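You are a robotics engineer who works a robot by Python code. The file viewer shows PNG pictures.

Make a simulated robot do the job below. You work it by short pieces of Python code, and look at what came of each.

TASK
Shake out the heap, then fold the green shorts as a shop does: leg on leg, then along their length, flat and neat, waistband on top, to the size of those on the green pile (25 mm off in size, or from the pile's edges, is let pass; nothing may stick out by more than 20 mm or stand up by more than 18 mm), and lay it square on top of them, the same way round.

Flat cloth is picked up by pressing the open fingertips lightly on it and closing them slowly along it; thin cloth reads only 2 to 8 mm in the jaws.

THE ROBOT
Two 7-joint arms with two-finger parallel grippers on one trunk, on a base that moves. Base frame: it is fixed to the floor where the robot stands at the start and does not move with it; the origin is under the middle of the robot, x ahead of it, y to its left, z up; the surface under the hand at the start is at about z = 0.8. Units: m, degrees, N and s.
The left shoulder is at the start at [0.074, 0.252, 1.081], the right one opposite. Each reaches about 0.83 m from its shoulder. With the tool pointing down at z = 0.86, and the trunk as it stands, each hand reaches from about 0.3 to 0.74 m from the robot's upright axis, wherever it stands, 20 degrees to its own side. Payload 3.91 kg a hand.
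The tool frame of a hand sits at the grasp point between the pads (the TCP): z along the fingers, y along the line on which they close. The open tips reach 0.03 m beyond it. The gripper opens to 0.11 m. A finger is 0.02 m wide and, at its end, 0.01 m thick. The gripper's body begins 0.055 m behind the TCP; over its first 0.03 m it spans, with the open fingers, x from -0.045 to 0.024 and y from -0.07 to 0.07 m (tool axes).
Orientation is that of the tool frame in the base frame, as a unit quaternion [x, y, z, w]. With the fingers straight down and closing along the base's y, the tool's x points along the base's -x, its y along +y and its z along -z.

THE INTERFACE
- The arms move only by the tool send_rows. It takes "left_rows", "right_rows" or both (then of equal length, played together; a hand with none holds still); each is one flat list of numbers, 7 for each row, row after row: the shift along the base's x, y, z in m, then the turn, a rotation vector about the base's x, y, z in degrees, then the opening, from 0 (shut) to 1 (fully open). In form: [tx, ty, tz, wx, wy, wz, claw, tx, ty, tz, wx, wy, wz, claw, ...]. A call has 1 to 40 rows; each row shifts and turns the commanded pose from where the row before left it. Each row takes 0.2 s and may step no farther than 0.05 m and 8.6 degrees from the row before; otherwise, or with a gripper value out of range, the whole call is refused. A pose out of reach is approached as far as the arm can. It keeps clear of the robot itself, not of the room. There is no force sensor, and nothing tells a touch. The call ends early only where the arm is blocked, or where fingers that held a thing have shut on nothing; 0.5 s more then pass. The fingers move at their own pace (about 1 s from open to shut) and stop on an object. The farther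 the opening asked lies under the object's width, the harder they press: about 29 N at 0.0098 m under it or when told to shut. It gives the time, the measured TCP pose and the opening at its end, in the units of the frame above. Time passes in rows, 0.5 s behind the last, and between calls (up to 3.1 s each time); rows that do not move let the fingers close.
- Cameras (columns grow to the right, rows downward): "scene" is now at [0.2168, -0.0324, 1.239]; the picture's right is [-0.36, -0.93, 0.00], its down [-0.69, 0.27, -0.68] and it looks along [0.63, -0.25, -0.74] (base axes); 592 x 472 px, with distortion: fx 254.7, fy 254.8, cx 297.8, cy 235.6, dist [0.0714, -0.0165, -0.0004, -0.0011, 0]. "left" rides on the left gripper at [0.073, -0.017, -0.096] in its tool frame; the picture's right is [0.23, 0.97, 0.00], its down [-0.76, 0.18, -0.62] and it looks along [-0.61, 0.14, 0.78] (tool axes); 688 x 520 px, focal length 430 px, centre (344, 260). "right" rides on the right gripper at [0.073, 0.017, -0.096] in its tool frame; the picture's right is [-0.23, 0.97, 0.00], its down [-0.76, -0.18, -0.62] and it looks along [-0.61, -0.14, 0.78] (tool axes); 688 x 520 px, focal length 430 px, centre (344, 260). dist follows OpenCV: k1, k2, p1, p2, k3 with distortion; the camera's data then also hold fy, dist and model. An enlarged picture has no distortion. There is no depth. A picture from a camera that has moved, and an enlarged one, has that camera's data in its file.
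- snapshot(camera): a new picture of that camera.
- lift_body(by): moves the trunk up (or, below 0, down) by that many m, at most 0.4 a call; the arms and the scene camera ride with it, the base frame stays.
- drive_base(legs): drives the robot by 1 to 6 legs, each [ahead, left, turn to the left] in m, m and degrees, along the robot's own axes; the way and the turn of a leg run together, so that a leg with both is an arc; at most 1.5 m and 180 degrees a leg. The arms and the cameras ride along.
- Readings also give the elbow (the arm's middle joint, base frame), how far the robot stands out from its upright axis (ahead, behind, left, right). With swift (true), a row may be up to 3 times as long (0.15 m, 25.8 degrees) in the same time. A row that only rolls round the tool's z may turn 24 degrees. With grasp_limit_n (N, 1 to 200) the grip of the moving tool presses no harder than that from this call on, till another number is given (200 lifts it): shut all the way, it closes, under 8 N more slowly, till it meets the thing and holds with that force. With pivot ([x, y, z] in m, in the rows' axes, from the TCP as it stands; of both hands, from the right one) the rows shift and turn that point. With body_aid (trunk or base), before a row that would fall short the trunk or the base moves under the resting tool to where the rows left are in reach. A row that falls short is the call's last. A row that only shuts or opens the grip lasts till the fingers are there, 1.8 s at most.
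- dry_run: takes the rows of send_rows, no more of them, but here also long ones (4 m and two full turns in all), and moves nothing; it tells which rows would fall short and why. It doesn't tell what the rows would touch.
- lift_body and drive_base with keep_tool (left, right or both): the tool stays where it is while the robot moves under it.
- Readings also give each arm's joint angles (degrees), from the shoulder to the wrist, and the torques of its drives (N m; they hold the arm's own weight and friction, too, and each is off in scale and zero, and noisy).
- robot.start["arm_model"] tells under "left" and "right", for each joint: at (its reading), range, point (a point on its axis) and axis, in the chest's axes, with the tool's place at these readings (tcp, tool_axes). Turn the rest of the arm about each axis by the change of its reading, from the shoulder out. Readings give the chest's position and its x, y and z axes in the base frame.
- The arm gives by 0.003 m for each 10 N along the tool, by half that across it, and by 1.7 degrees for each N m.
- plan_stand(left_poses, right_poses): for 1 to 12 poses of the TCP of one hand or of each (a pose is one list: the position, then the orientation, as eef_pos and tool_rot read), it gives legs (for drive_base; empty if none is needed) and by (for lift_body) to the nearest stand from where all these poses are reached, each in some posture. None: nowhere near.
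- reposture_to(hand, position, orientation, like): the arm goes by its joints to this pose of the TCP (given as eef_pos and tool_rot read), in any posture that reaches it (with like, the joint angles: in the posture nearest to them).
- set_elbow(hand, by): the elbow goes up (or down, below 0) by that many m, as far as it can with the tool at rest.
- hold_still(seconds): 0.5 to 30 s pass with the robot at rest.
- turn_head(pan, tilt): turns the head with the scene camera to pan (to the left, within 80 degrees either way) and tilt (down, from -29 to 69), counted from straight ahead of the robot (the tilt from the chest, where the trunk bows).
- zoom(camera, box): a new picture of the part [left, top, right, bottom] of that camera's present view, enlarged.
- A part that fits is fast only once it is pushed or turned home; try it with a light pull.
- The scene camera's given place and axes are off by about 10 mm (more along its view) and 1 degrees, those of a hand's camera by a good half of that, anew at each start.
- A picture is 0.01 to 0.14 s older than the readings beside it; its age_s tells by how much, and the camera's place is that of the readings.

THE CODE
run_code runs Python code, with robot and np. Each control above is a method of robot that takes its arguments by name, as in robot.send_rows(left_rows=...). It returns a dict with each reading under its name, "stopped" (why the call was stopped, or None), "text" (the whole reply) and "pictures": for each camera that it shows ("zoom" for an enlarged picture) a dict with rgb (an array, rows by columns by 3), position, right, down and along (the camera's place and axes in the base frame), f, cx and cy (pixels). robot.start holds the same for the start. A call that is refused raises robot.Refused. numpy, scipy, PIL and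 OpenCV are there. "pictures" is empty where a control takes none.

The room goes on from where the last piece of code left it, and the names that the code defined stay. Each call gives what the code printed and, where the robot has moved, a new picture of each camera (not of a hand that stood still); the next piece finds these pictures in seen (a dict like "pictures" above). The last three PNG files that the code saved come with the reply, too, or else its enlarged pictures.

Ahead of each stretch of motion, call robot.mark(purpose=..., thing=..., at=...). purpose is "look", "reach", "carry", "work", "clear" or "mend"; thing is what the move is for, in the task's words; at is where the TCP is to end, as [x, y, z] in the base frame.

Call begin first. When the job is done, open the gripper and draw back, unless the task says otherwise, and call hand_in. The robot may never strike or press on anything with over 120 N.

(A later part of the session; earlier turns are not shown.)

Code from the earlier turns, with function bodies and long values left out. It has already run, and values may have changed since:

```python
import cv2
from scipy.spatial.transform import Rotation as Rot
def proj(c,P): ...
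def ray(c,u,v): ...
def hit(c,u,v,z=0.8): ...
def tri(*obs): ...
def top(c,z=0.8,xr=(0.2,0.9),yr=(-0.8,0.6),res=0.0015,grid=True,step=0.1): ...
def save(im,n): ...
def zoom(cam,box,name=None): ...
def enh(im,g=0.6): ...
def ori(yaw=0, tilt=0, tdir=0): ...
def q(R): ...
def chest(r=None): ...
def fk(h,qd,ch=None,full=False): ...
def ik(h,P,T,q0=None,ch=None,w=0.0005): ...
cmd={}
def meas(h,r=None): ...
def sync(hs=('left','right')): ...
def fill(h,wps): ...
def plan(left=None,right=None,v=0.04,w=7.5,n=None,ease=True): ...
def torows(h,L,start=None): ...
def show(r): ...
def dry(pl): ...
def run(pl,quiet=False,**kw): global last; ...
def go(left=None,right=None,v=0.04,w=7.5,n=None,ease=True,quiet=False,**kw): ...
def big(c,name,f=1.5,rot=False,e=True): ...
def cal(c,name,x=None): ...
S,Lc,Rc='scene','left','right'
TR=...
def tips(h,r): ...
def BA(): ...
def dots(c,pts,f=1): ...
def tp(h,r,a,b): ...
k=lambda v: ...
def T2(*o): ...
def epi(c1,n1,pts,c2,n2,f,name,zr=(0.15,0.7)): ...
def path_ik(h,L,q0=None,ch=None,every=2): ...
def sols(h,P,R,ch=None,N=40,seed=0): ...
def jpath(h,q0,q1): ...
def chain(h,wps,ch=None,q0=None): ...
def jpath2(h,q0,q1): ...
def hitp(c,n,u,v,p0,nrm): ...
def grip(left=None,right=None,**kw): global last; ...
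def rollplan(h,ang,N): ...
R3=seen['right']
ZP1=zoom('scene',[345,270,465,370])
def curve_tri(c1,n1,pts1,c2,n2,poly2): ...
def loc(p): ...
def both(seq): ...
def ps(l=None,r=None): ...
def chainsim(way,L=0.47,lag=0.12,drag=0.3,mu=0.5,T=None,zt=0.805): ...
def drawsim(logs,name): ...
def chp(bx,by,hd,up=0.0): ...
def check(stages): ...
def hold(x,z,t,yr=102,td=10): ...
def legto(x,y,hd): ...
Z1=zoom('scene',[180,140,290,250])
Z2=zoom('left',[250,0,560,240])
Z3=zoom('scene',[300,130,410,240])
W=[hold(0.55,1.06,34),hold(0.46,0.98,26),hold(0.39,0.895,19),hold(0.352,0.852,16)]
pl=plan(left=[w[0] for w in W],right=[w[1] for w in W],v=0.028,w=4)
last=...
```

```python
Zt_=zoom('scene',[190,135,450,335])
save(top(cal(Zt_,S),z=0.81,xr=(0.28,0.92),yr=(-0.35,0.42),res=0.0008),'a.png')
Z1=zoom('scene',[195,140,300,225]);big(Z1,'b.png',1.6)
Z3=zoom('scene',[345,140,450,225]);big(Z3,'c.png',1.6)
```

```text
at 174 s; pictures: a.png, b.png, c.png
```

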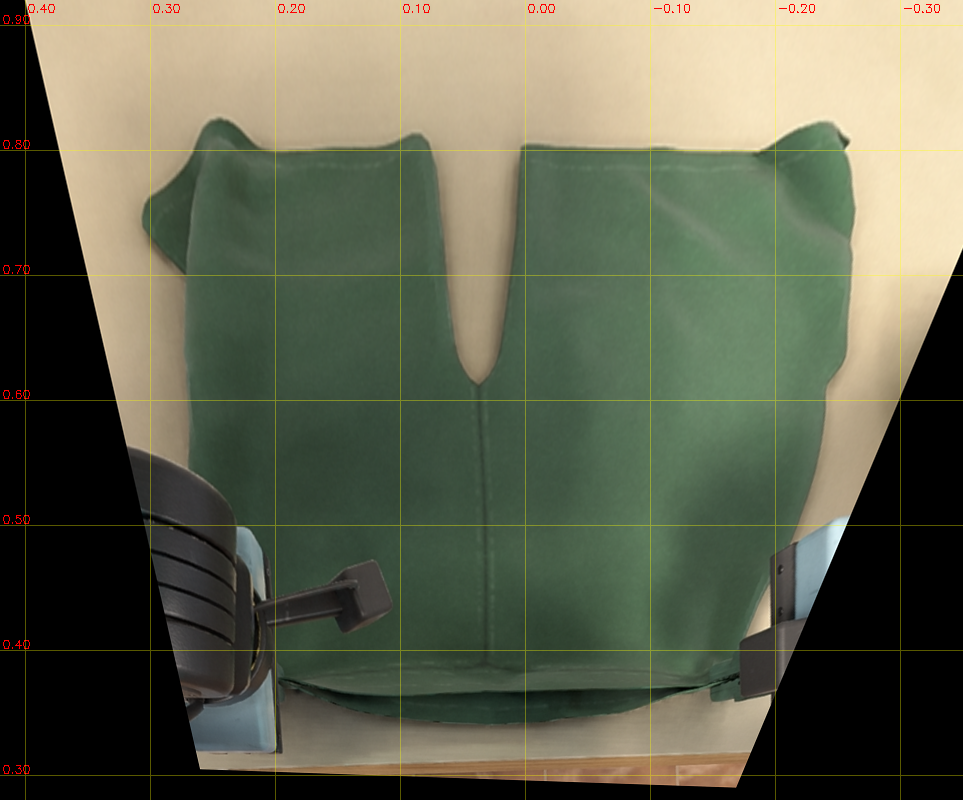

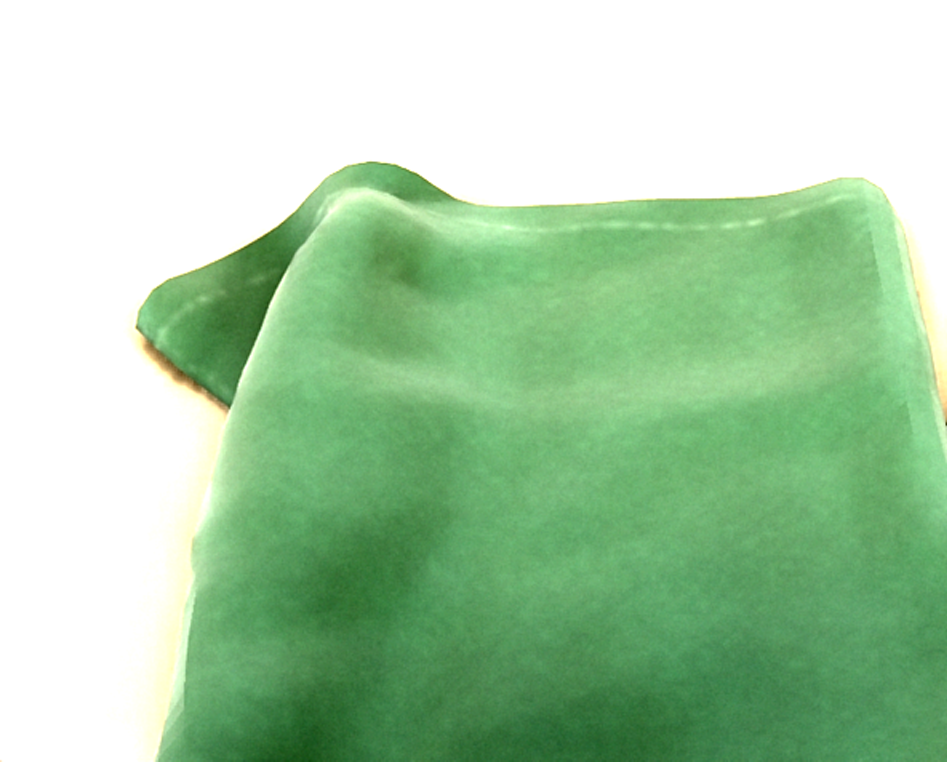

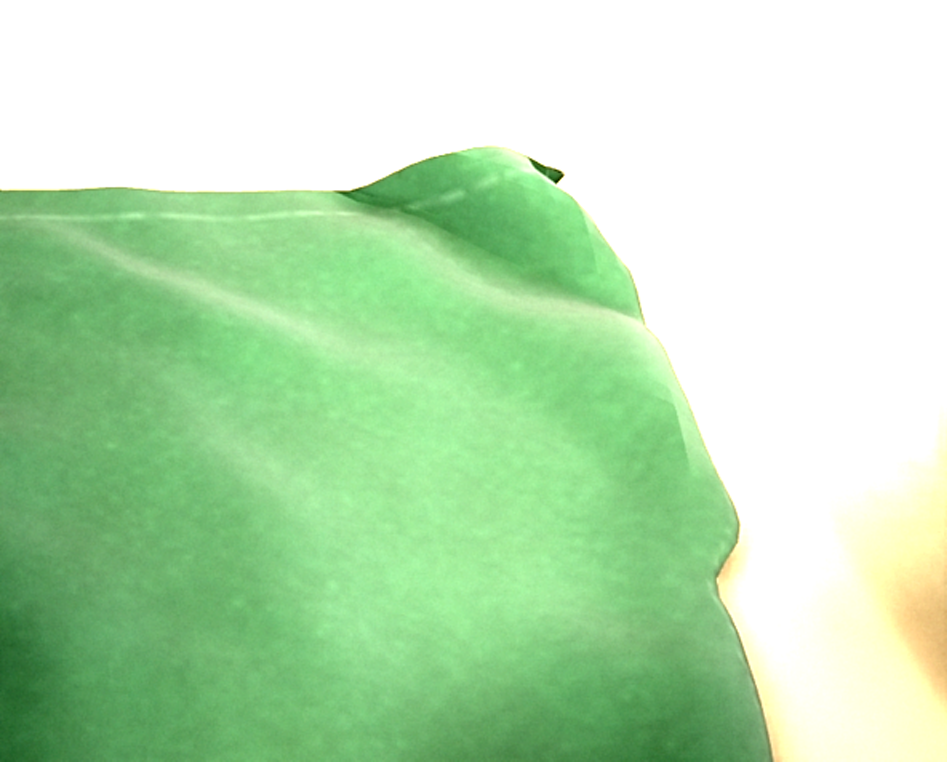

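```python
robot.mark(purpose='clear',thing='waistband of the green shorts',at=[0.35,0.03,0.95])
l0,r0=cmd['left'],cmd['right']
pl=plan(left=[(l0[0]+[-0.008,0,0.035],None,0.3),([0.42,0.26,0.98],ori(35,5,0),0.5)],right=[(r0[0]+[-0.002,0,0.03],ori(106,12,10),0.3),([0.36,-0.17,0.96],ori(150,0,0),0.45)],v=[0.02,0.04],w=8)
for h in pl: pl[h]=[(cmd[h][0],cmd[h][1],0.3)]+pl[h]
if dry(pl): run(pl)
def b2w(p,r=None):
    bx,by,hd=(r or last)['robot x, y, heading'];return np.array([bx,by,0])+Rot.from_euler('z',hd,degrees=True).apply(p)
Pt=b2w([0.40,-0.03,0.98]);Rt=ori(204,0,0);q0=np.array(last['right_joint angles'])
for m,x,el in sols('right',Pt,Rt,N=40): print(round(m),np.round(x),np.round(el,2),jpath2('right',q0,x))
```

```text
dry 11 every row is in reach
t 176.8 stopped None
left [0.4192 0.2601 0.9802] err [-0.0008  0.0001  0.0002] 0.3 gap 0.0536 q [134.3, 37.0, -92.2, 109.7, -82.1, 90.2, -76.5] tq [18.69, 0.33, 8.03, -1.97, -0.06, 0.35, 0.12]
right [ 0.3593 -0.1695  0.9604] err [-0.0007  0.0005  0.0004] 0.2 gap 0.048 q [-4.3, 125.3, 37.9, 129.3, -68.9, 70.5, 91.0] tq [15.82, 8.44, 5.79, -2.5, -0.32, -0.14, 0.16]
base [-0.0547, 0.0844, 4.1] chest [0.002, 0.0878, 1.0968]
16 [125.  19. -80. 113. -82.  99.  75.] [ 0.36 -0.22  1.12] (0.18, 0.038, 0.389)
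12 [ 122.   18.  -76.  113.   97. -103. -105.] [ 0.37 -0.22  1.1 ] (0.297, 0.0, 0.578)
10 [ 160.   14. -116.  113.  -58.   65.   62.] [ 0.3  -0.2   1.28] (0.139, 0.002, 0.391)
2 [ 112.   15.  -66.  113.   91. -113. -104.] [ 0.37 -0.2   1.05] (0.311, 0.0, 0.583)
2 [112.  15. -66. 113. -89. 113.  76.] [ 0.37 -0.2   1.05] (0.195, 0.056, 0.385)
2 [112.  15. -66. 113. -89. 113.  76.] [ 0.37 -0.2   1.05] (0.195, 0.056, 0.385)
at 177 s; pictures: scene, right, left
```

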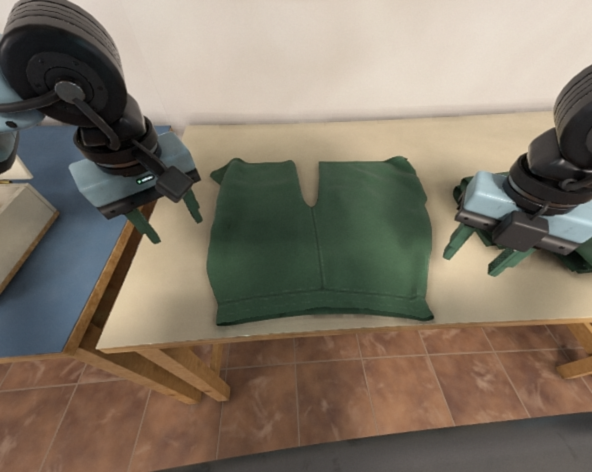

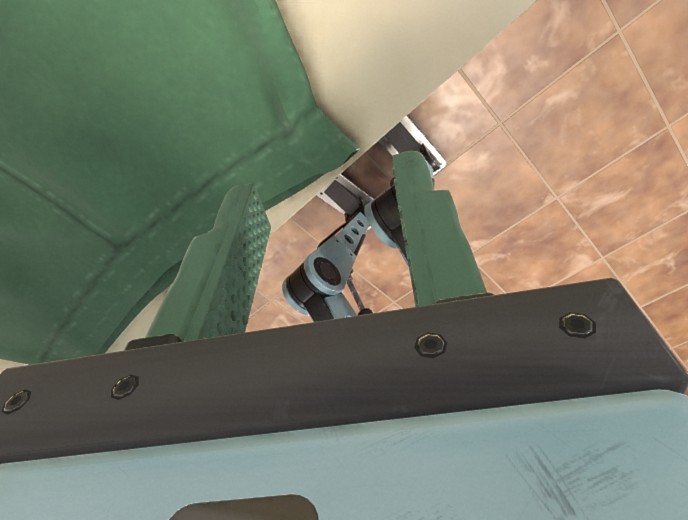

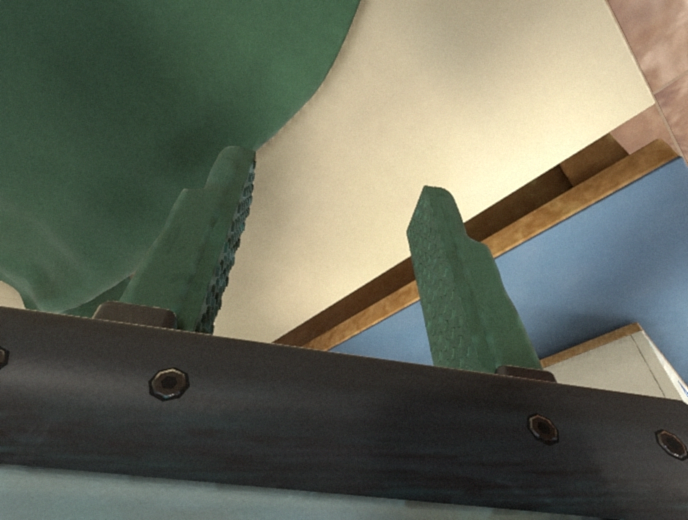

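```python
ZF0=zoom('scene',[190,135,450,335]);S5=seen['scene'];R5=seen['right']
save(top(cal(ZF0,S),z=0.81,xr=(0.28,0.92),yr=(-0.35,0.42),res=0.0008),'a.png')
Pt=b2w([0.40,-0.055,0.98]);Rt=ori(204,0,0)
so=sols('right',Pt,Rt,N=30);print([np.round(x) for m,x,el in so if x[1]>90])
qt,e=ik('right',Pt,Rt,[145,19,-102,113,-70,80,68]);print(np.round(qt),jpath2('right',q0,qt))
robot.mark(purpose='reach',thing='waistband corner of the green shorts',at=[float(a) for a in Pt])
try:
    last=robot.reposture_to(hand='right',position=[float(a) for a in Pt],orientation=q(Rt),like=[float(a) for a in qt])
    cmd['right']=(Pt,Rt,cmd['right'][2]);show(last)
except robot.Refused as ex: print('refused',ex)
```

```text
[]
[ 146.   23. -101.  116.  -70.   79.   68.] (0.148, 0.014, 0.385)
t 183.0 stopped None
left [0.4192 0.2602 0.9799] err [-0.0008  0.0002 -0.0001] 0.2 gap 0.0536 q [135.1, 36.9, -93.2, 109.7, -81.8, 89.5, -76.4] tq [18.19, 1.06, 8.14, -1.2, -0.06, 0.27, 0.1]
right [0.3484 0.0588 0.9796] err [ 0.0002  0.0007 -0.0004] 0.3 gap 0.048 q [143.7, 23.6, -99.2, 116.0, -70.9, 81.4, 69.5] tq [22.84, 1.49, 6.76, -2.76, -0.2, 0.04, 0.14]
base [-0.0547, 0.0844, 4.1] chest [0.002, 0.088, 1.097]
at 183 s; pictures: scene, right, a.png
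```

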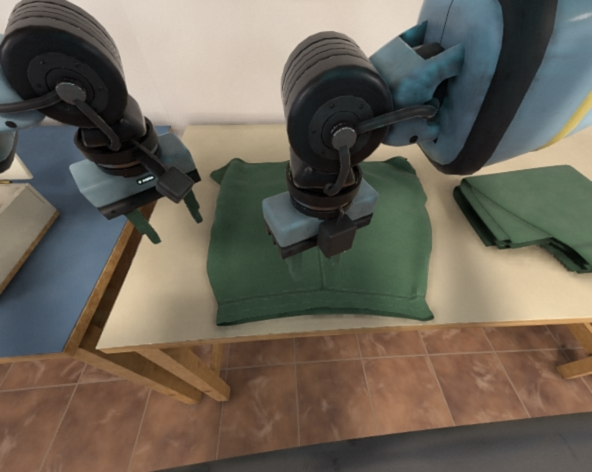

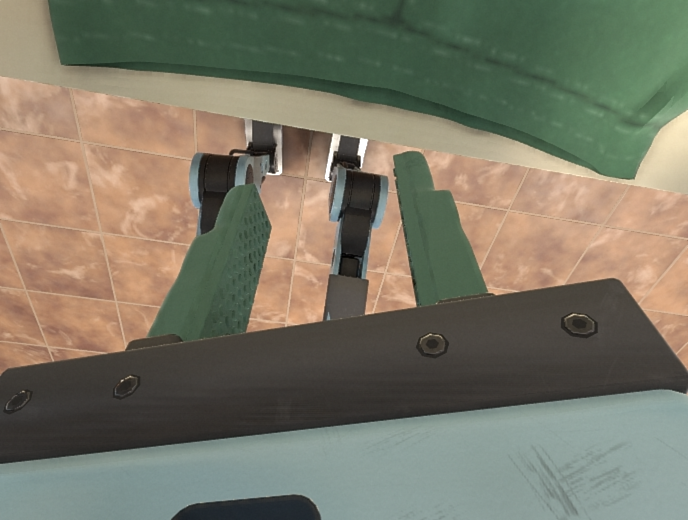

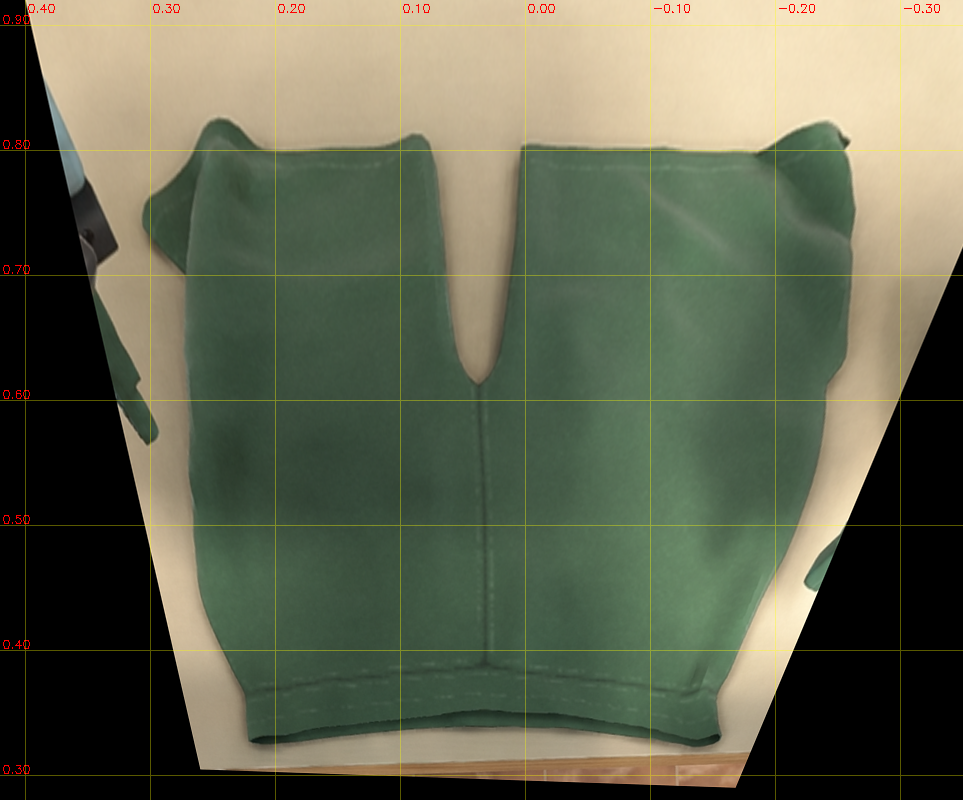

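```python
R6=seen['right']
def crop(c,box,f=4):
    x0,y0,x1,y1=box;return cv2.resize(enh(c['rgb'])[y0:y1,x0:x1],None,fx=f,fy=f,interpolation=cv2.INTER_CUBIC)
save(np.vstack([np.hstack([crop(R5,(60,200,180,290)),crop(R5,(270,100,390,190))]),np.hstack([crop(R6,(340,0,460,90)),crop(R6,(568,110,688,200))])]),'a.png')
big(ZF0,'b.png',1.8)
```

```text
at 183 s; pictures: a.png, b.png
```

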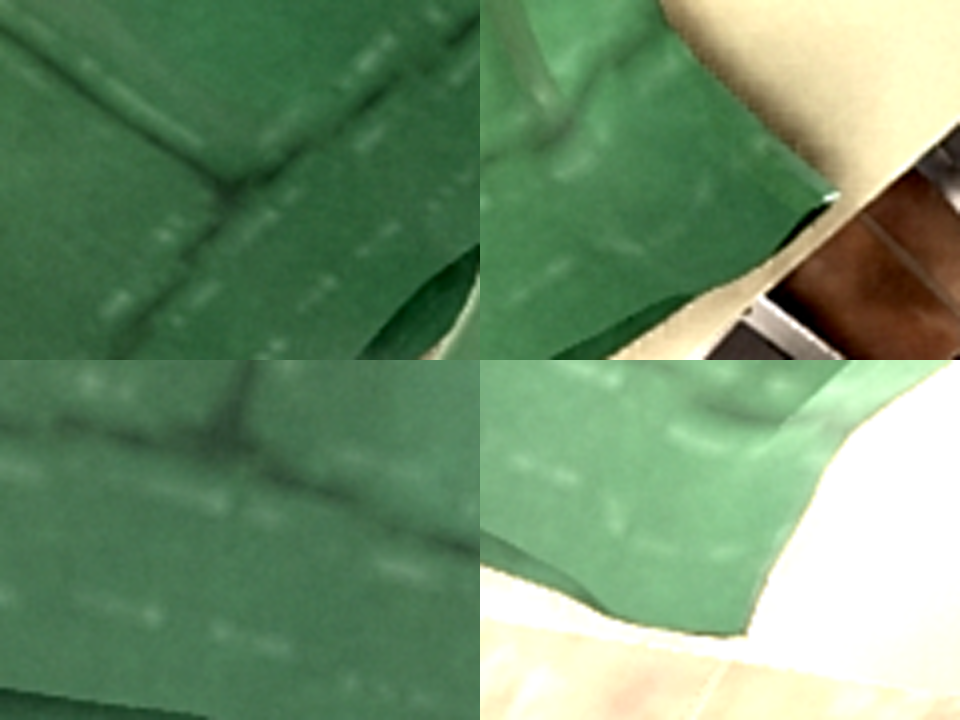

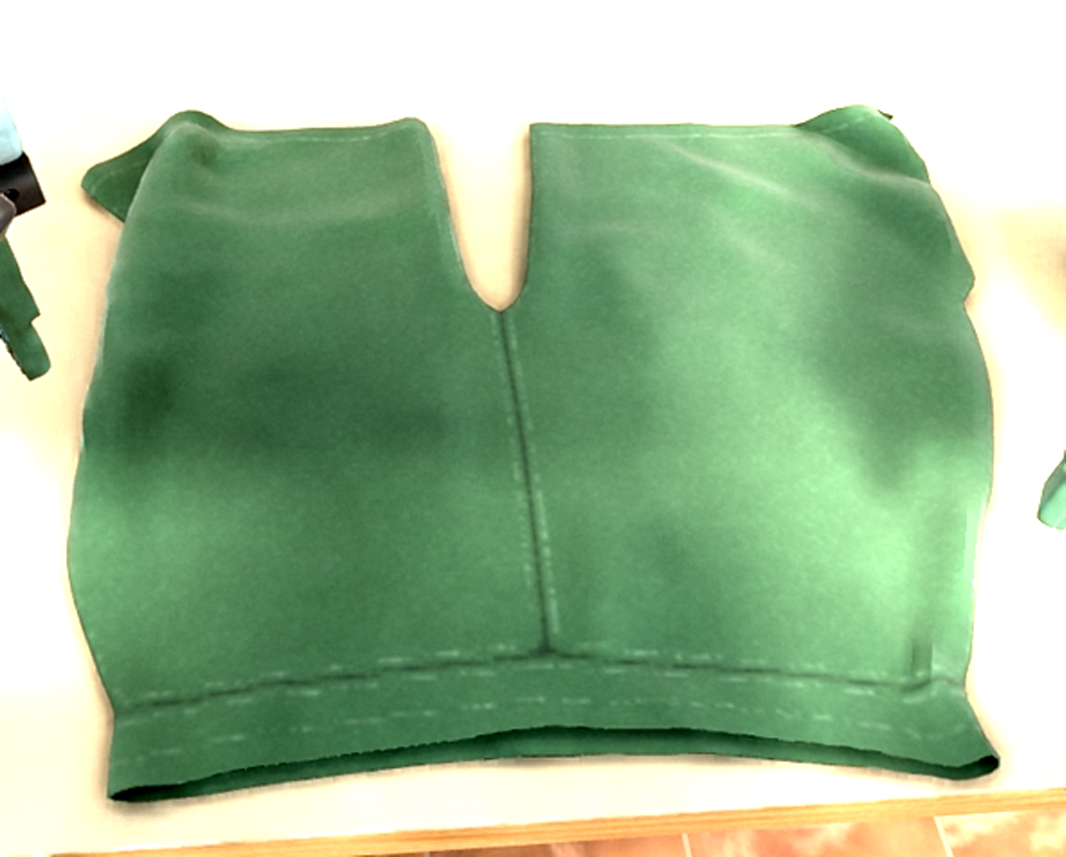

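```python
k4=lambda x0,v:x0+(v+0.5)/4-0.5
print('R-R junction',T2((Rc,R5,k4(60,230),k4(200,190)),(Rc,R6,k4(340,228),k4(0,85))))
TR+=[[(Rc,R5,k4(60,230),k4(200,190)),(Rc,R6,k4(340,228),k4(0,85)),(S,ZF0,547/1.8,652/1.8)],
     [(Rc,R5,k4(270,357),k4(100,197)),(Rc,R6,k4(568,267),k4(110,275)),(S,ZF0,998/1.8,760/1.8)],
     [(Rc,R6,63,64),(S,ZF0,108/1.8,796/1.8)],
     [(Rc,R5,k4(270,72),k4(100,133)),(Rc,R6,k4(568,265),k4(110,55)),(S,ZF0,915/1.8,686/1.8)]]
TR[0].append((S,ZP1,834/1.6,397/1.6));TR[1].append((S,ZP1,586/1.6,611/1.6));TR[2].append((S,ZP1,544/1.6,664/1.6))
TR[3].append((S,ZP1,274/1.6,620/1.6));TR[4].append((S,ZP1,289/1.6,646/1.6));TR[5].append((S,ZP1,217/1.6,627/1.6));TR[6].append((S,ZP1,187/1.6,670/1.6))
TR[0].append((Rc,R3,177,287))
PP=BA();print(np.round(PP,3))
```

```text
R-R junction (array([0.3847, 0.031 , 0.8093]), array([0.0002, 0.0002]))
scene [ 0.0005 -0.0034 -0.0108] [-0.84  0.31  0.05]
left [0.0028 0.0021 0.0026] [ 0.02 -0.11 -0.08]
right [ 0.0072  0.0029 -0.0072] [ 0.09 -0.4  -0.94]
rms mm 0.6844209845466475
[[ 0.427 -0.642  0.844]
 [ 0.402 -0.452  0.846]
 [ 0.409 -0.448  0.812]
 [ 0.456 -0.346  0.844]
 [ 0.454 -0.354  0.828]
 [ 0.467 -0.328  0.839]
 [ 0.474 -0.324  0.81 ]
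 [ 0.651 -0.335  0.848]
 [ 0.593 -0.263  0.812]
 [ 0.557 -0.044  0.858]
 [ 0.558 -0.016  0.827]
 [ 0.548 -0.011  0.813]
 [ 0.648 -0.002  0.821]
 [ 0.598  0.014  0.826]
 [ 0.386  0.032  0.808]
 [ 0.326 -0.155  0.813]
 [ 0.326  0.221  0.812]
 [ 0.361 -0.13   0.813]]
at 183 s; pictures: none, as the robot has not moved
```

```python
c4=chp(0.05,-0.10,-20,0.005)
check([('fix0',c4,(([0.72,0.29,0.93],ori(0,15,0)),([0.36,-0.15,0.93],ori(180)))),('fix1',c4,(([0.735,0.30,0.83],ori(0,15,0)),None)),('fix2',c4,(([0.79,0.34,0.87],ori(0,25,20)),None)),
 ('f0',c4,(([0.755,-0.26,0.83],ori(0,22,0)),([0.365,-0.15,0.83],ori(180)))),('f1',c4,(([0.755,-0.2,0.97],ori(0,22,0)),([0.365,-0.11,0.92],ori(180)))),
 ('f2',chp(0.03,0.29,-20,0.005),(([0.755,0.33,0.845],ori(0,22,0)),([0.365,0.215,0.845],ori(180))))])
robot.mark(purpose='reach',thing='left hem corner of the green shorts',at=[0.735,0.30,0.83])
last=robot.drive_base(legs=[legto(0.05,-0.10,-20)]);sync();show(last)
pl=plan(left=[([0.715,0.295,0.925],ori(0,15,0),0.45)],right=[([0.375,-0.17,0.96],ori(180),0.45)],v=0.045)
if not last['stopped'] and dry(pl):
    run(pl)
    last=robot.turn_head(pan=34,tilt=46)
```

```text
fix0 [ 132   83  -98   89  -95   80 -154] 0.000 [141   1 -99 116 -75  74  91] 0.000
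fix1 [ 121   80 -104   82  -94   63 -156] 0.000
fix2 [ 124   76 -103   73 -103   62 -158] 0.000
f0 [ 117    4 -101   46 -105   70 -112] 0.000 [ 132   -3 -110  114  -88   66   94] 0.000
f1 [ 130   17  -97   64 -100   82 -113] 0.000 [139  -6 -99 110 -76  74  92] 0.000
f2 [ 121   38 -102   79 -108   68 -113] 0.000 [ 132    2 -109  113  -86   68   88] 0.000
t 185.0 stopped None
left [ 0.5564 -0.1338  0.98  ] err [0. 0. 0.] 0.0 gap 0.0536 q [135.1, 36.9, -93.2, 109.7, -81.8, 89.5, -76.4] tq [17.78, 1.2, 8.03, -1.59, -0.09, 0.3, 0.07]
right [ 0.4097 -0.2892  0.9793] err [0. 0. 0.] 0.0 gap 0.048 q [143.7, 23.7, -99.1, 116.0, -70.9, 81.4, 69.5] tq [23.09, 0.37, 6.6, -2.33, -0.19, -0.03, 0.14]
base [0.0542, -0.0996, -19.7] chest [0.105, -0.1221, 1.0966]
dry 12 every row is in reach
t 187.8 stopped None
left [0.7147 0.2976 0.9244] err [-0.0003  0.0026 -0.0006] 0.3 gap 0.0506 q [127.5, 84.8, -93.8, 89.7, -95.5, 79.5, -154.7] tq [11.27, -0.26, 9.12, -0.71, -0.14, 0.08, 0.16]
right [ 0.3736 -0.1686  0.9604] err [-0.0014  0.0014  0.0004] 0.3 gap 0.048 q [143.2, 4.9, -96.6, 114.9, -71.3, 77.0, 86.9] tq [20.81, 3.13, 6.49, -2.63, -0.28, -0.08, 0.13]
base [0.0541, -0.0996, -19.7] chest [0.1049, -0.1201, 1.0966]
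at 189 s; pictures: scene, right, left
```

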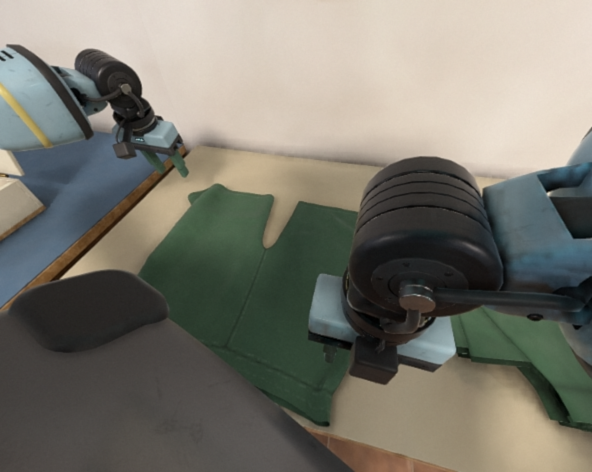

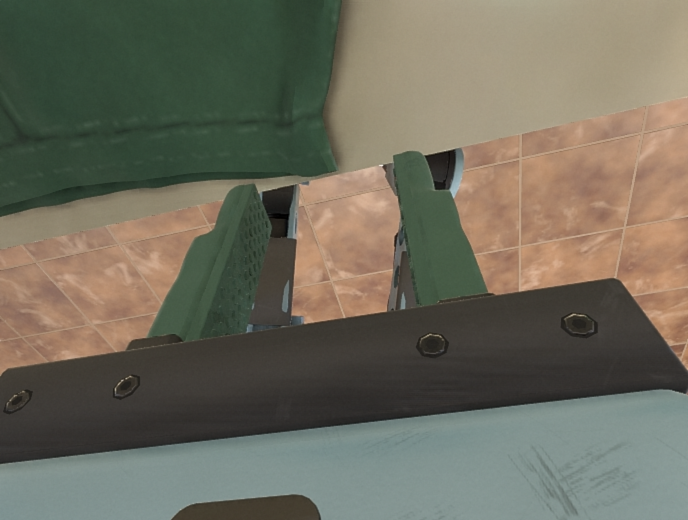

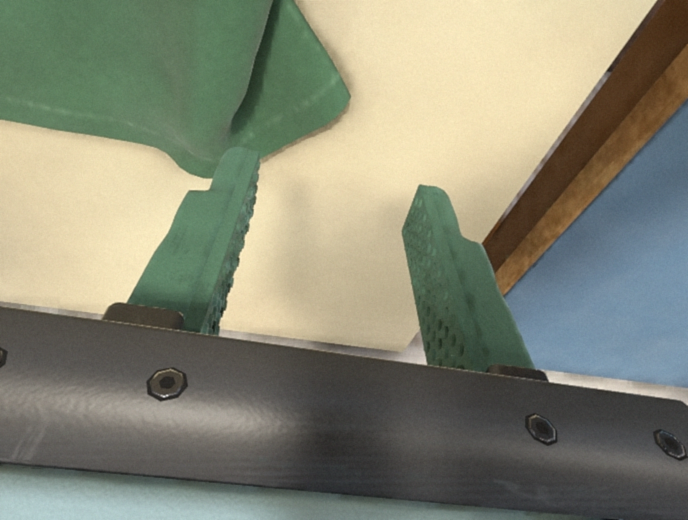

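```python
L5=seen['left']
Zc1=zoom('scene',[170,165,250,235])
a=top(cal(L5,Lc),z=0.808,xr=(0.66,0.86),yr=(0.18,0.38),res=0.0004,step=0.02)
b=top(cal(Zc1,S),z=0.808,xr=(0.66,0.86),yr=(0.18,0.38),res=0.0004,step=0.02)
save(np.hstack([a,b]),'a.png')
print(T2((Lc,L5,350,97),(S,ZF0,84/1.8,182/1.8)), hit(cal(L5,Lc),350,97,0.808))
```

```text
(array([0.74  , 0.3027, 0.8084]), array([0.0013, 0.0013])) [0.74106682 0.30168325 0.808     ]
at 189 s; pictures: a.png
```

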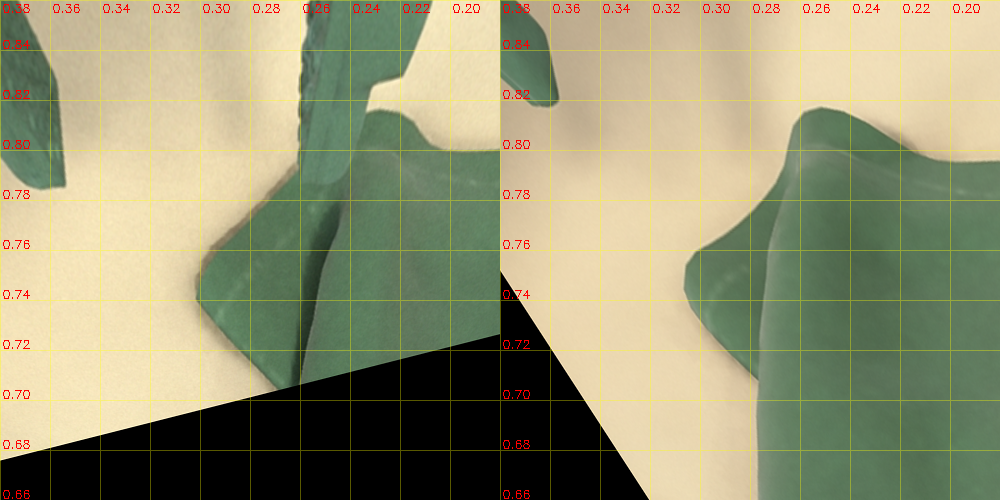

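```python
def force(h,r,r0):
    P,T,pts=fk(h,r[h+'_joint angles'],chest(r),True);qq=np.array(r[h+'_joint angles'],float)
    J=np.array([(fk(h,qq+np.eye(7)[i]*0.1,chest(r))[0]-P)/np.radians(0.1) for i in range(7)])
    dt=np.array(r[h+'_joint torques'])-np.array(r0[h+'_joint torques'])
    w=np.array([1,1,1.5,1.5,4,4,4.])
    return np.round(-np.linalg.lstsq(J*w[:,None],dt*w,rcond=None)[0],1)
Rp=ori(35,0,0);Pp=np.array([0.748,0.296,0.0])
robot.mark(purpose='reach',thing='left hem corner of the green shorts',at=[0.748,0.296,0.833])
pl=plan(left=[(Pp+[0,-0.002,0.87],Rp,0.43),(Pp+[0,0,0.843],Rp,0.43)],v=[0.03,0.014])
if dry(pl):
    ref=run(pl)
    for z_ in (0.836,0.833,0.830,0.827):
        r=go(left=[(Pp+[0,0,z_],Rp,0.43)],quiet=True)
        F=force('left',r,ref);ez=r['left_eef_pos'][2]-z_;print(z_,r['left_eef_pos'],round(ez,4),F)
        if F[2]>4 or ez>0.0016: break
```

```text
dry 8 every row is in reach
t 191.1 stopped None
left [0.7471 0.2979 0.8426] err [-0.0009  0.0019 -0.0004] 0.2 gap 0.0476 q [120.5, 69.2, -100.4, 64.0, -85.3, 80.4, -130.5] tq [15.89, 1.3, 7.12, -1.02, 0.02, 0.24, 0.02]
right [ 0.3739 -0.1685  0.9602] err [-0.0011  0.0015  0.0002] 0.3 gap 0.048 q [143.1, 4.8, -96.8, 114.9, -71.4, 76.9, 86.9] tq [20.81, 3.54, 6.62, -2.54, -0.22, 0.0, 0.15]
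base [0.0541, -0.0996, -19.7] chest [0.105, -0.1198, 1.0975]
0.836 [0.7475, 0.2981, 0.836] 0.0 [0.5 0.1 0.1]
0.833 [0.7475, 0.2978, 0.8331] 0.0001 [ 0.3 -0.1  1.8]
0.83 [0.7476, 0.2977, 0.8326] 0.0026 [ 0.1 -0.1  5.4]
at 193 s; pictures: scene, left
```

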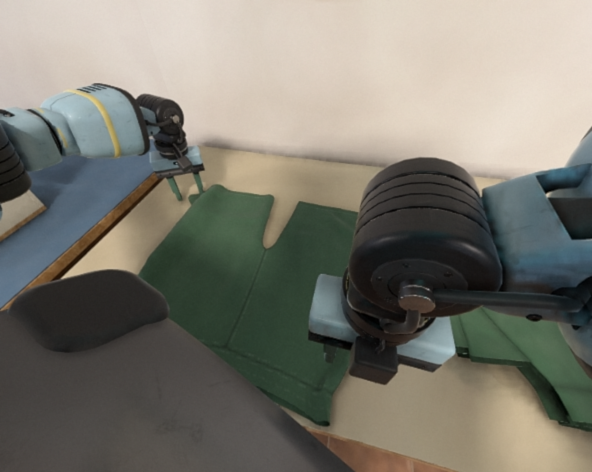

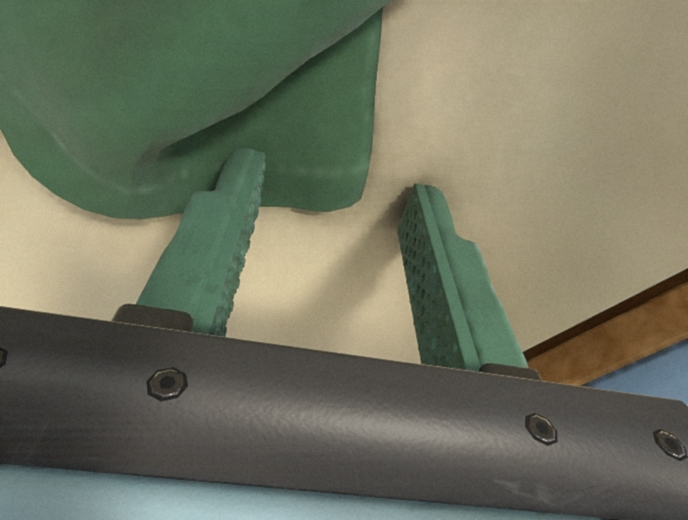

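```python
def slowclose(hs,steps=(0.66,0.33,0.0)):
    global last
    a={h+'_rows':sum([[0,0,0,0,0,0,float(cmd[h][2]*f)] for f in steps],[]) for h in hs}
    last=robot.send_rows(**a)
    for h in hs: cmd[h]=(cmd[h][0],cmd[h][1],0.0)
    show(last);return last
r=slowclose(['left'])
```

```text
t 195.1 stopped None
left [0.7479 0.2979 0.8325] err [-0.0001  0.0019  0.0025] 0.4 gap 0.0027 q [119.0, 69.0, -100.3, 63.5, -85.0, 78.8, -131.1] tq [11.8, 1.88, 5.91, -1.3, -0.05, 0.2, 0.05]
right [ 0.3734 -0.1688  0.9604] err [-0.0016  0.0012  0.0004] 0.4 gap 0.048 q [143.1, 4.9, -96.8, 114.9, -71.4, 76.9, 86.9] tq [21.03, 3.19, 6.51, -2.59, -0.24, 0.02, 0.14]
base [0.0541, -0.0996, -19.7] chest [0.1041, -0.1202, 1.0974]
at 195 s; pictures: scene, left
```

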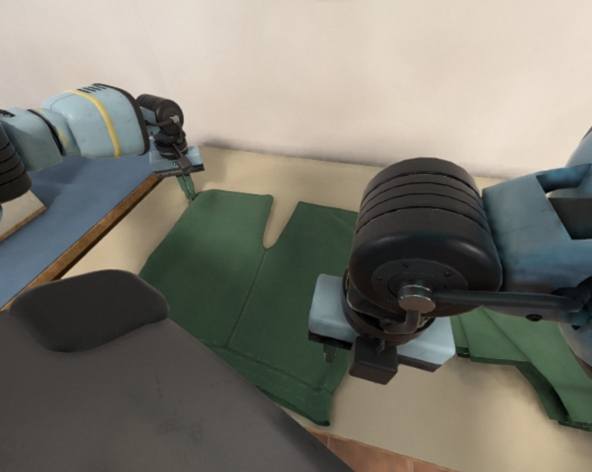

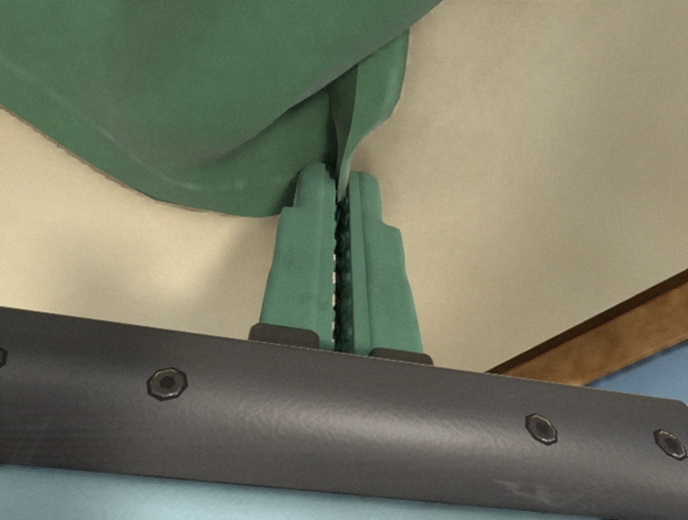

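```python
robot.mark(purpose='work',thing='left leg of the green shorts (pull out the tuck)',at=[0.79,0.318,0.838])
pl=plan(left=[([0.762,0.302,0.865],ori(22,0,0),0),([0.78,0.308,0.905],ori(4,0,0),0),([0.787,0.314,0.865],ori(0,0,0),0),([0.79,0.318,0.84],ori(0,0,0),0)],v=0.018,w=5)
if dry(pl):
    run(pl)
    Zc1=zoom('scene',[120,150,370,400])
    save(top(cal(Zc1,S),z=0.808,xr=(0.28,0.92),yr=(-0.15,0.42),res=0.0008),'a.png')
```

```text
dry 11 left hand would fall short: row 9, 10 (row 9: joint 7 at its end (1 is at the shoulder); short by 0.017 m and 2.0 degrees; another posture of the arm reaches the last pose; with body_aid the robot looks for a place from which the rows are in reach)
at 195 s; pictures: scene
```

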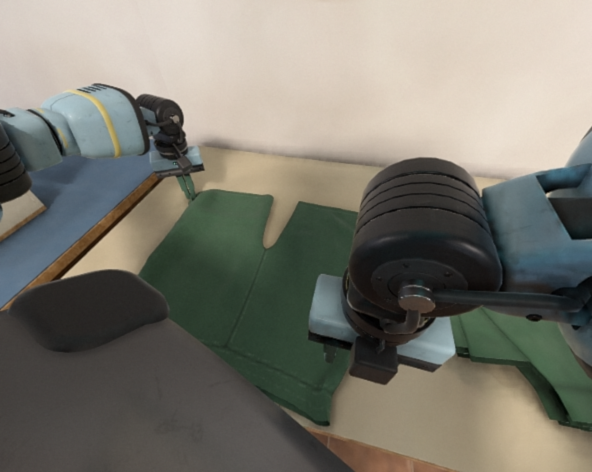

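```python
pl=plan(left=[([0.762,0.302,0.865],ori(25,2,10),0),([0.778,0.308,0.905],ori(12,6,10),0),([0.784,0.314,0.865],ori(10,6,10),0),([0.787,0.318,0.84],ori(10,6,10),0)],v=0.018,w=5)
if dry(pl):
    robot.mark(purpose='work',thing='left leg of the green shorts (pull out the tuck)',at=[0.787,0.318,0.84])
    run(pl)
    Zc1=zoom('scene',[120,150,370,400])
    save(top(cal(Zc1,S),z=0.808,xr=(0.28,0.92),yr=(-0.15,0.42),res=0.0008),'a.png')
```

```text
dry 10 every row is in reach
t 197.5 stopped None
left [0.7863 0.3202 0.8397] err [-0.0007  0.0022 -0.0003] 0.3 gap 0.0027 q [119.0, 65.1, -100.0, 53.0, -85.2, 74.6, -162.3] tq [15.59, 1.46, 6.96, -1.37, -0.07, 0.18, -0.01]
right [ 0.3739 -0.1685  0.9603] err [-0.0011  0.0015  0.0003] 0.3 gap 0.048 q [143.1, 4.9, -96.7, 114.9, -71.4, 77.0, 86.9] tq [20.91, 3.22, 6.63, -2.54, -0.24, 0.01, 0.14]
base [0.0541, -0.0996, -19.7] chest [0.105, -0.1198, 1.097]
at 197 s; pictures: scene, left, a.png
```

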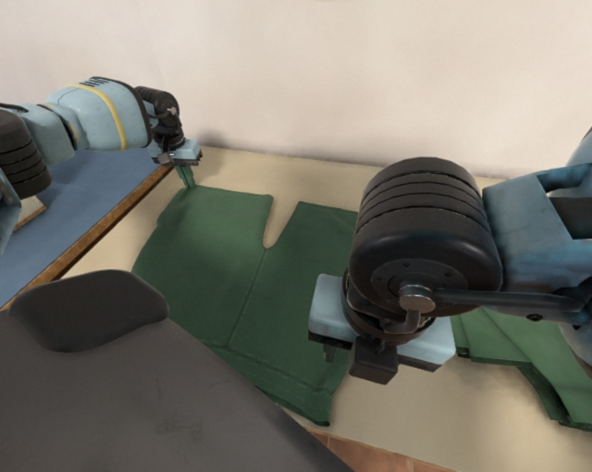

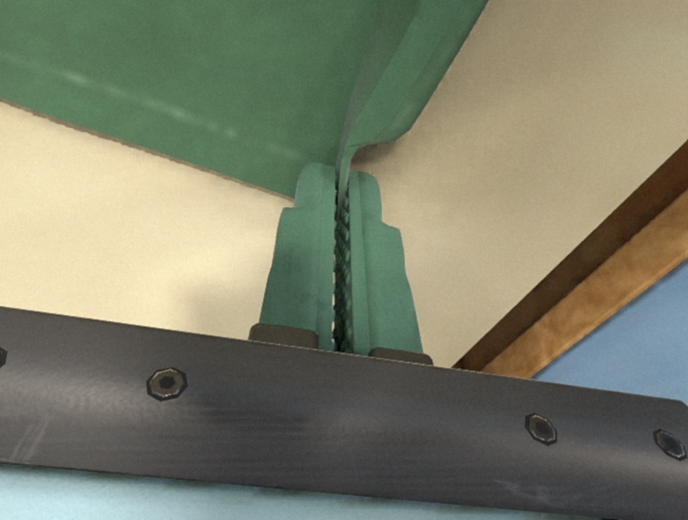

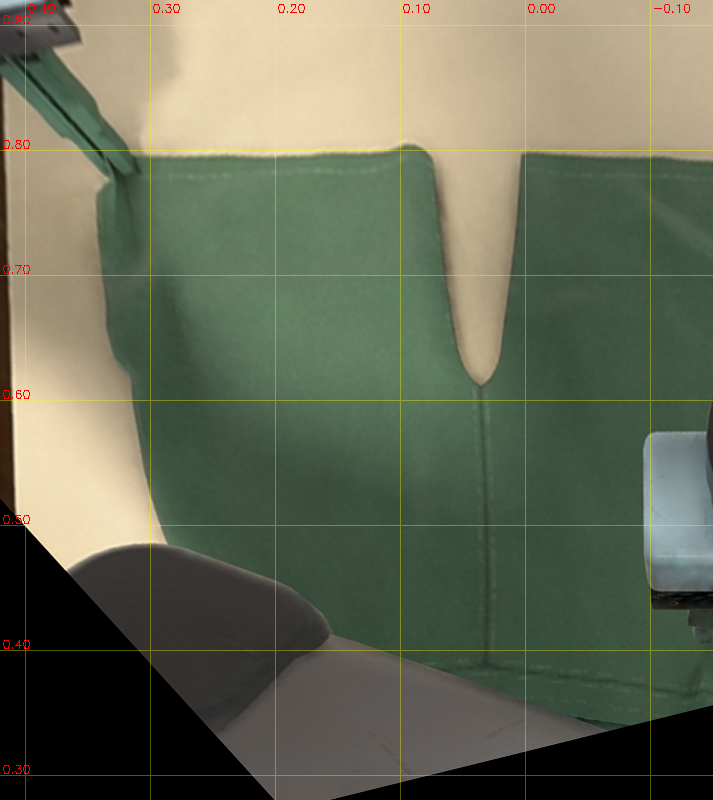

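```python
robot.mark(purpose='reach',thing='right side seam of the green shorts',at=[0.76,-0.255,0.833])
l0=cmd['left']
pl=plan(left=[(l0[0]+[-0.003,0.004,0.05],None,0.35),([0.77,0.22,0.94],ori(10,8,0),0.5),([0.745,-0.255,0.925],ori(0,14,0),0.5)],right=[(None,None,None),(None,None,None),([0.375,-0.15,0.92],ori(180),0.5)],v=[0.025,0.04,0.048])
for h in pl: pl[h]=[(cmd[h][0],cmd[h][1],0.35 if h=='left' else cmd[h][2])]+pl[h]
if dry(pl):
    run(pl)
    last=robot.turn_head(pan=22,tilt=46)
```

```text
dry 17 every row is in reach
t 201.8 stopped None
left [ 0.7441 -0.253   0.9243] err [-0.0009  0.002  -0.0007] 0.4 gap 0.0559 q [125.9, 5.2, -97.4, 46.0, -93.8, 82.0, -118.5] tq [25.21, 2.23, 5.71, -1.43, -0.24, 0.07, 0.05]
right [ 0.3744 -0.1487  0.9197] err [-0.0006  0.0013 -0.0003] 0.4 gap 0.054 q [140.3, 0.2, -100.6, 113.4, -75.6, 73.5, 89.1] tq [20.68, 3.18, 6.65, -1.99, -0.25, -0.08, 0.16]
base [0.0541, -0.0996, -19.7] chest [0.105, -0.12, 1.0958]
at 203 s; pictures: scene, right, left
```

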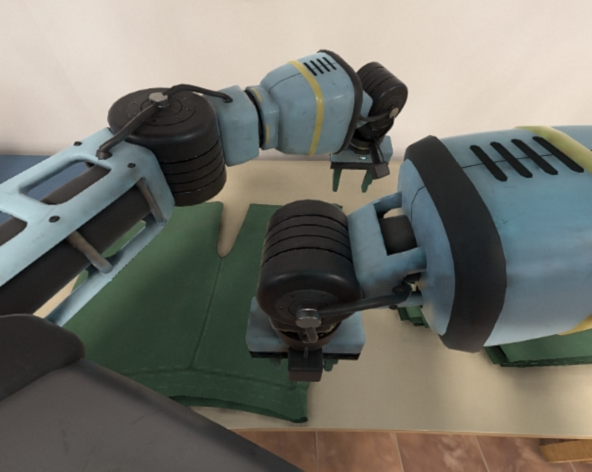

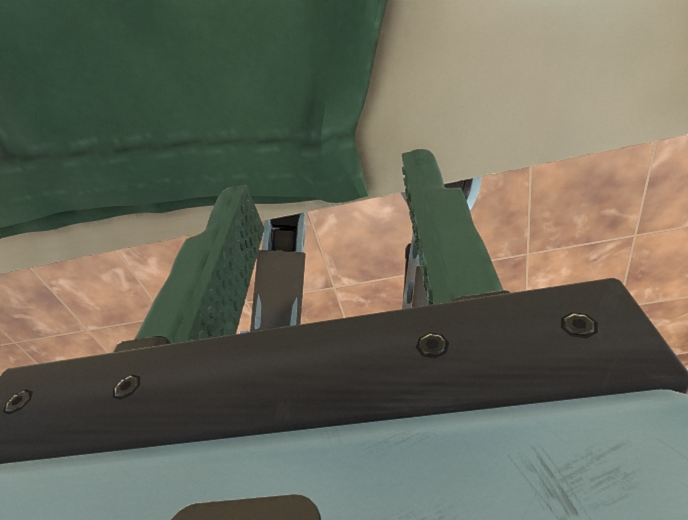

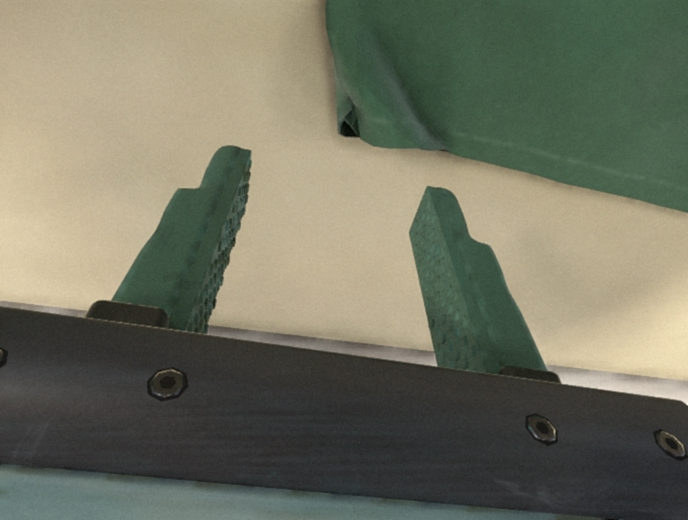

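```python
L6=seen['left'];R7=seen['right']
Zk=zoom('left',[300,40,470,170]);big(Zk,'a.png',1.5)
a=top(cal(L6,Lc),z=0.806,xr=(0.68,0.86),yr=(-0.32,-0.14),res=0.0004,step=0.02)
b=top(cal(R7,Rc),z=0.806,xr=(0.28,0.46),yr=(-0.24,-0.06),res=0.0004,step=0.02)
save(np.hstack([a,b]),'b.png')
```

```text
at 203 s; pictures: a.png, b.png
```

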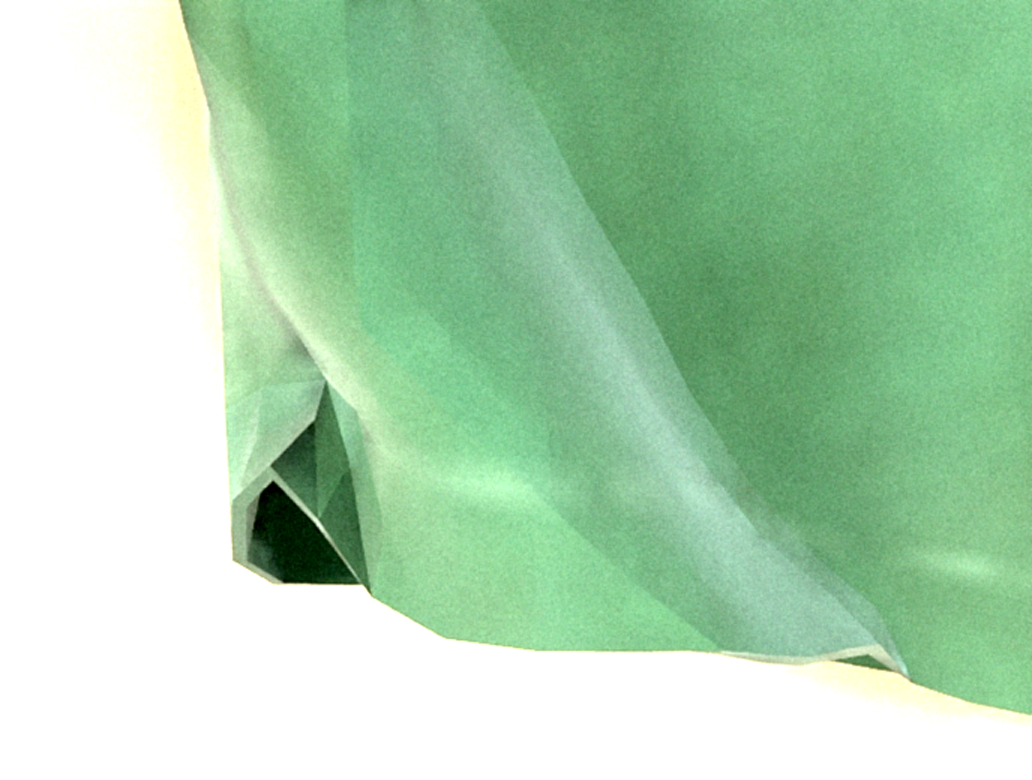

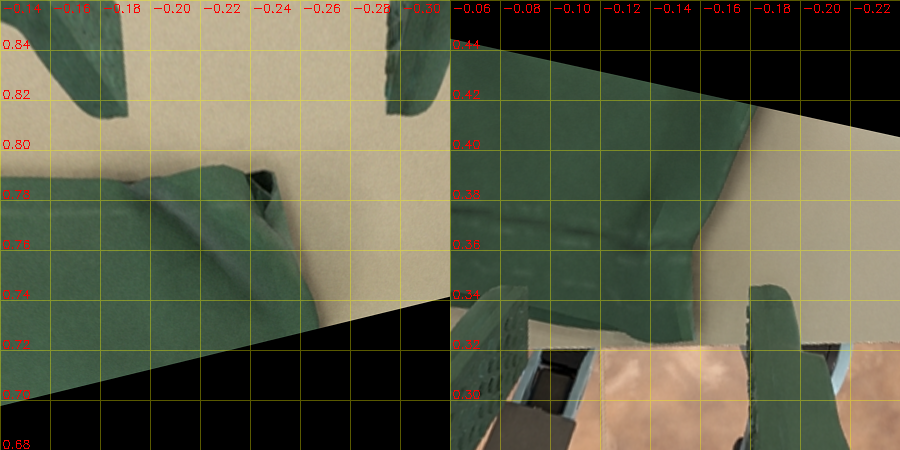

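```python
for p in ((272,468),(233,560),(233,500)): print(p,T2((Lc,Zk,p[0]/1.5,p[1]/1.5),(S,Z3,563/1.6,173/1.6)))
print(curve_tri(Zk,Lc,np.array([(372,595),(445,638),(540,650),(640,650),(720,652),(875,648)])/1.5,Z3,S,np.array([(340,191),(400,168),(450,153),(490,147),(530,158),(563,173)])/1.6))
Zc2=zoom('scene',[60,180,260,420])
save(top(cal(Zc2,S),z=0.806,xr=(0.28,0.92),yr=(-0.15,0.42),res=0.0008),'a.png')
```

```text
(272, 468) (array([ 0.7753, -0.2475,  0.8193]), array([0.0029, 0.0029]))
(233, 560) (array([ 0.7848, -0.2501,  0.8152]), array([0.0002, 0.0002]))
(233, 500) (array([ 0.7808, -0.25  ,  0.8159]), array([0.0024, 0.0024]))
[[ 0.78  -0.239  0.823  0.   ]
 [ 0.781 -0.233  0.825  0.   ]
 [ 0.777 -0.226  0.829  0.   ]
 [ 0.771 -0.22   0.834  0.   ]
 [ 0.768 -0.214  0.837  0.   ]
 [ 0.763 -0.204  0.839  0.   ]]
at 203 s; pictures: a.png
```

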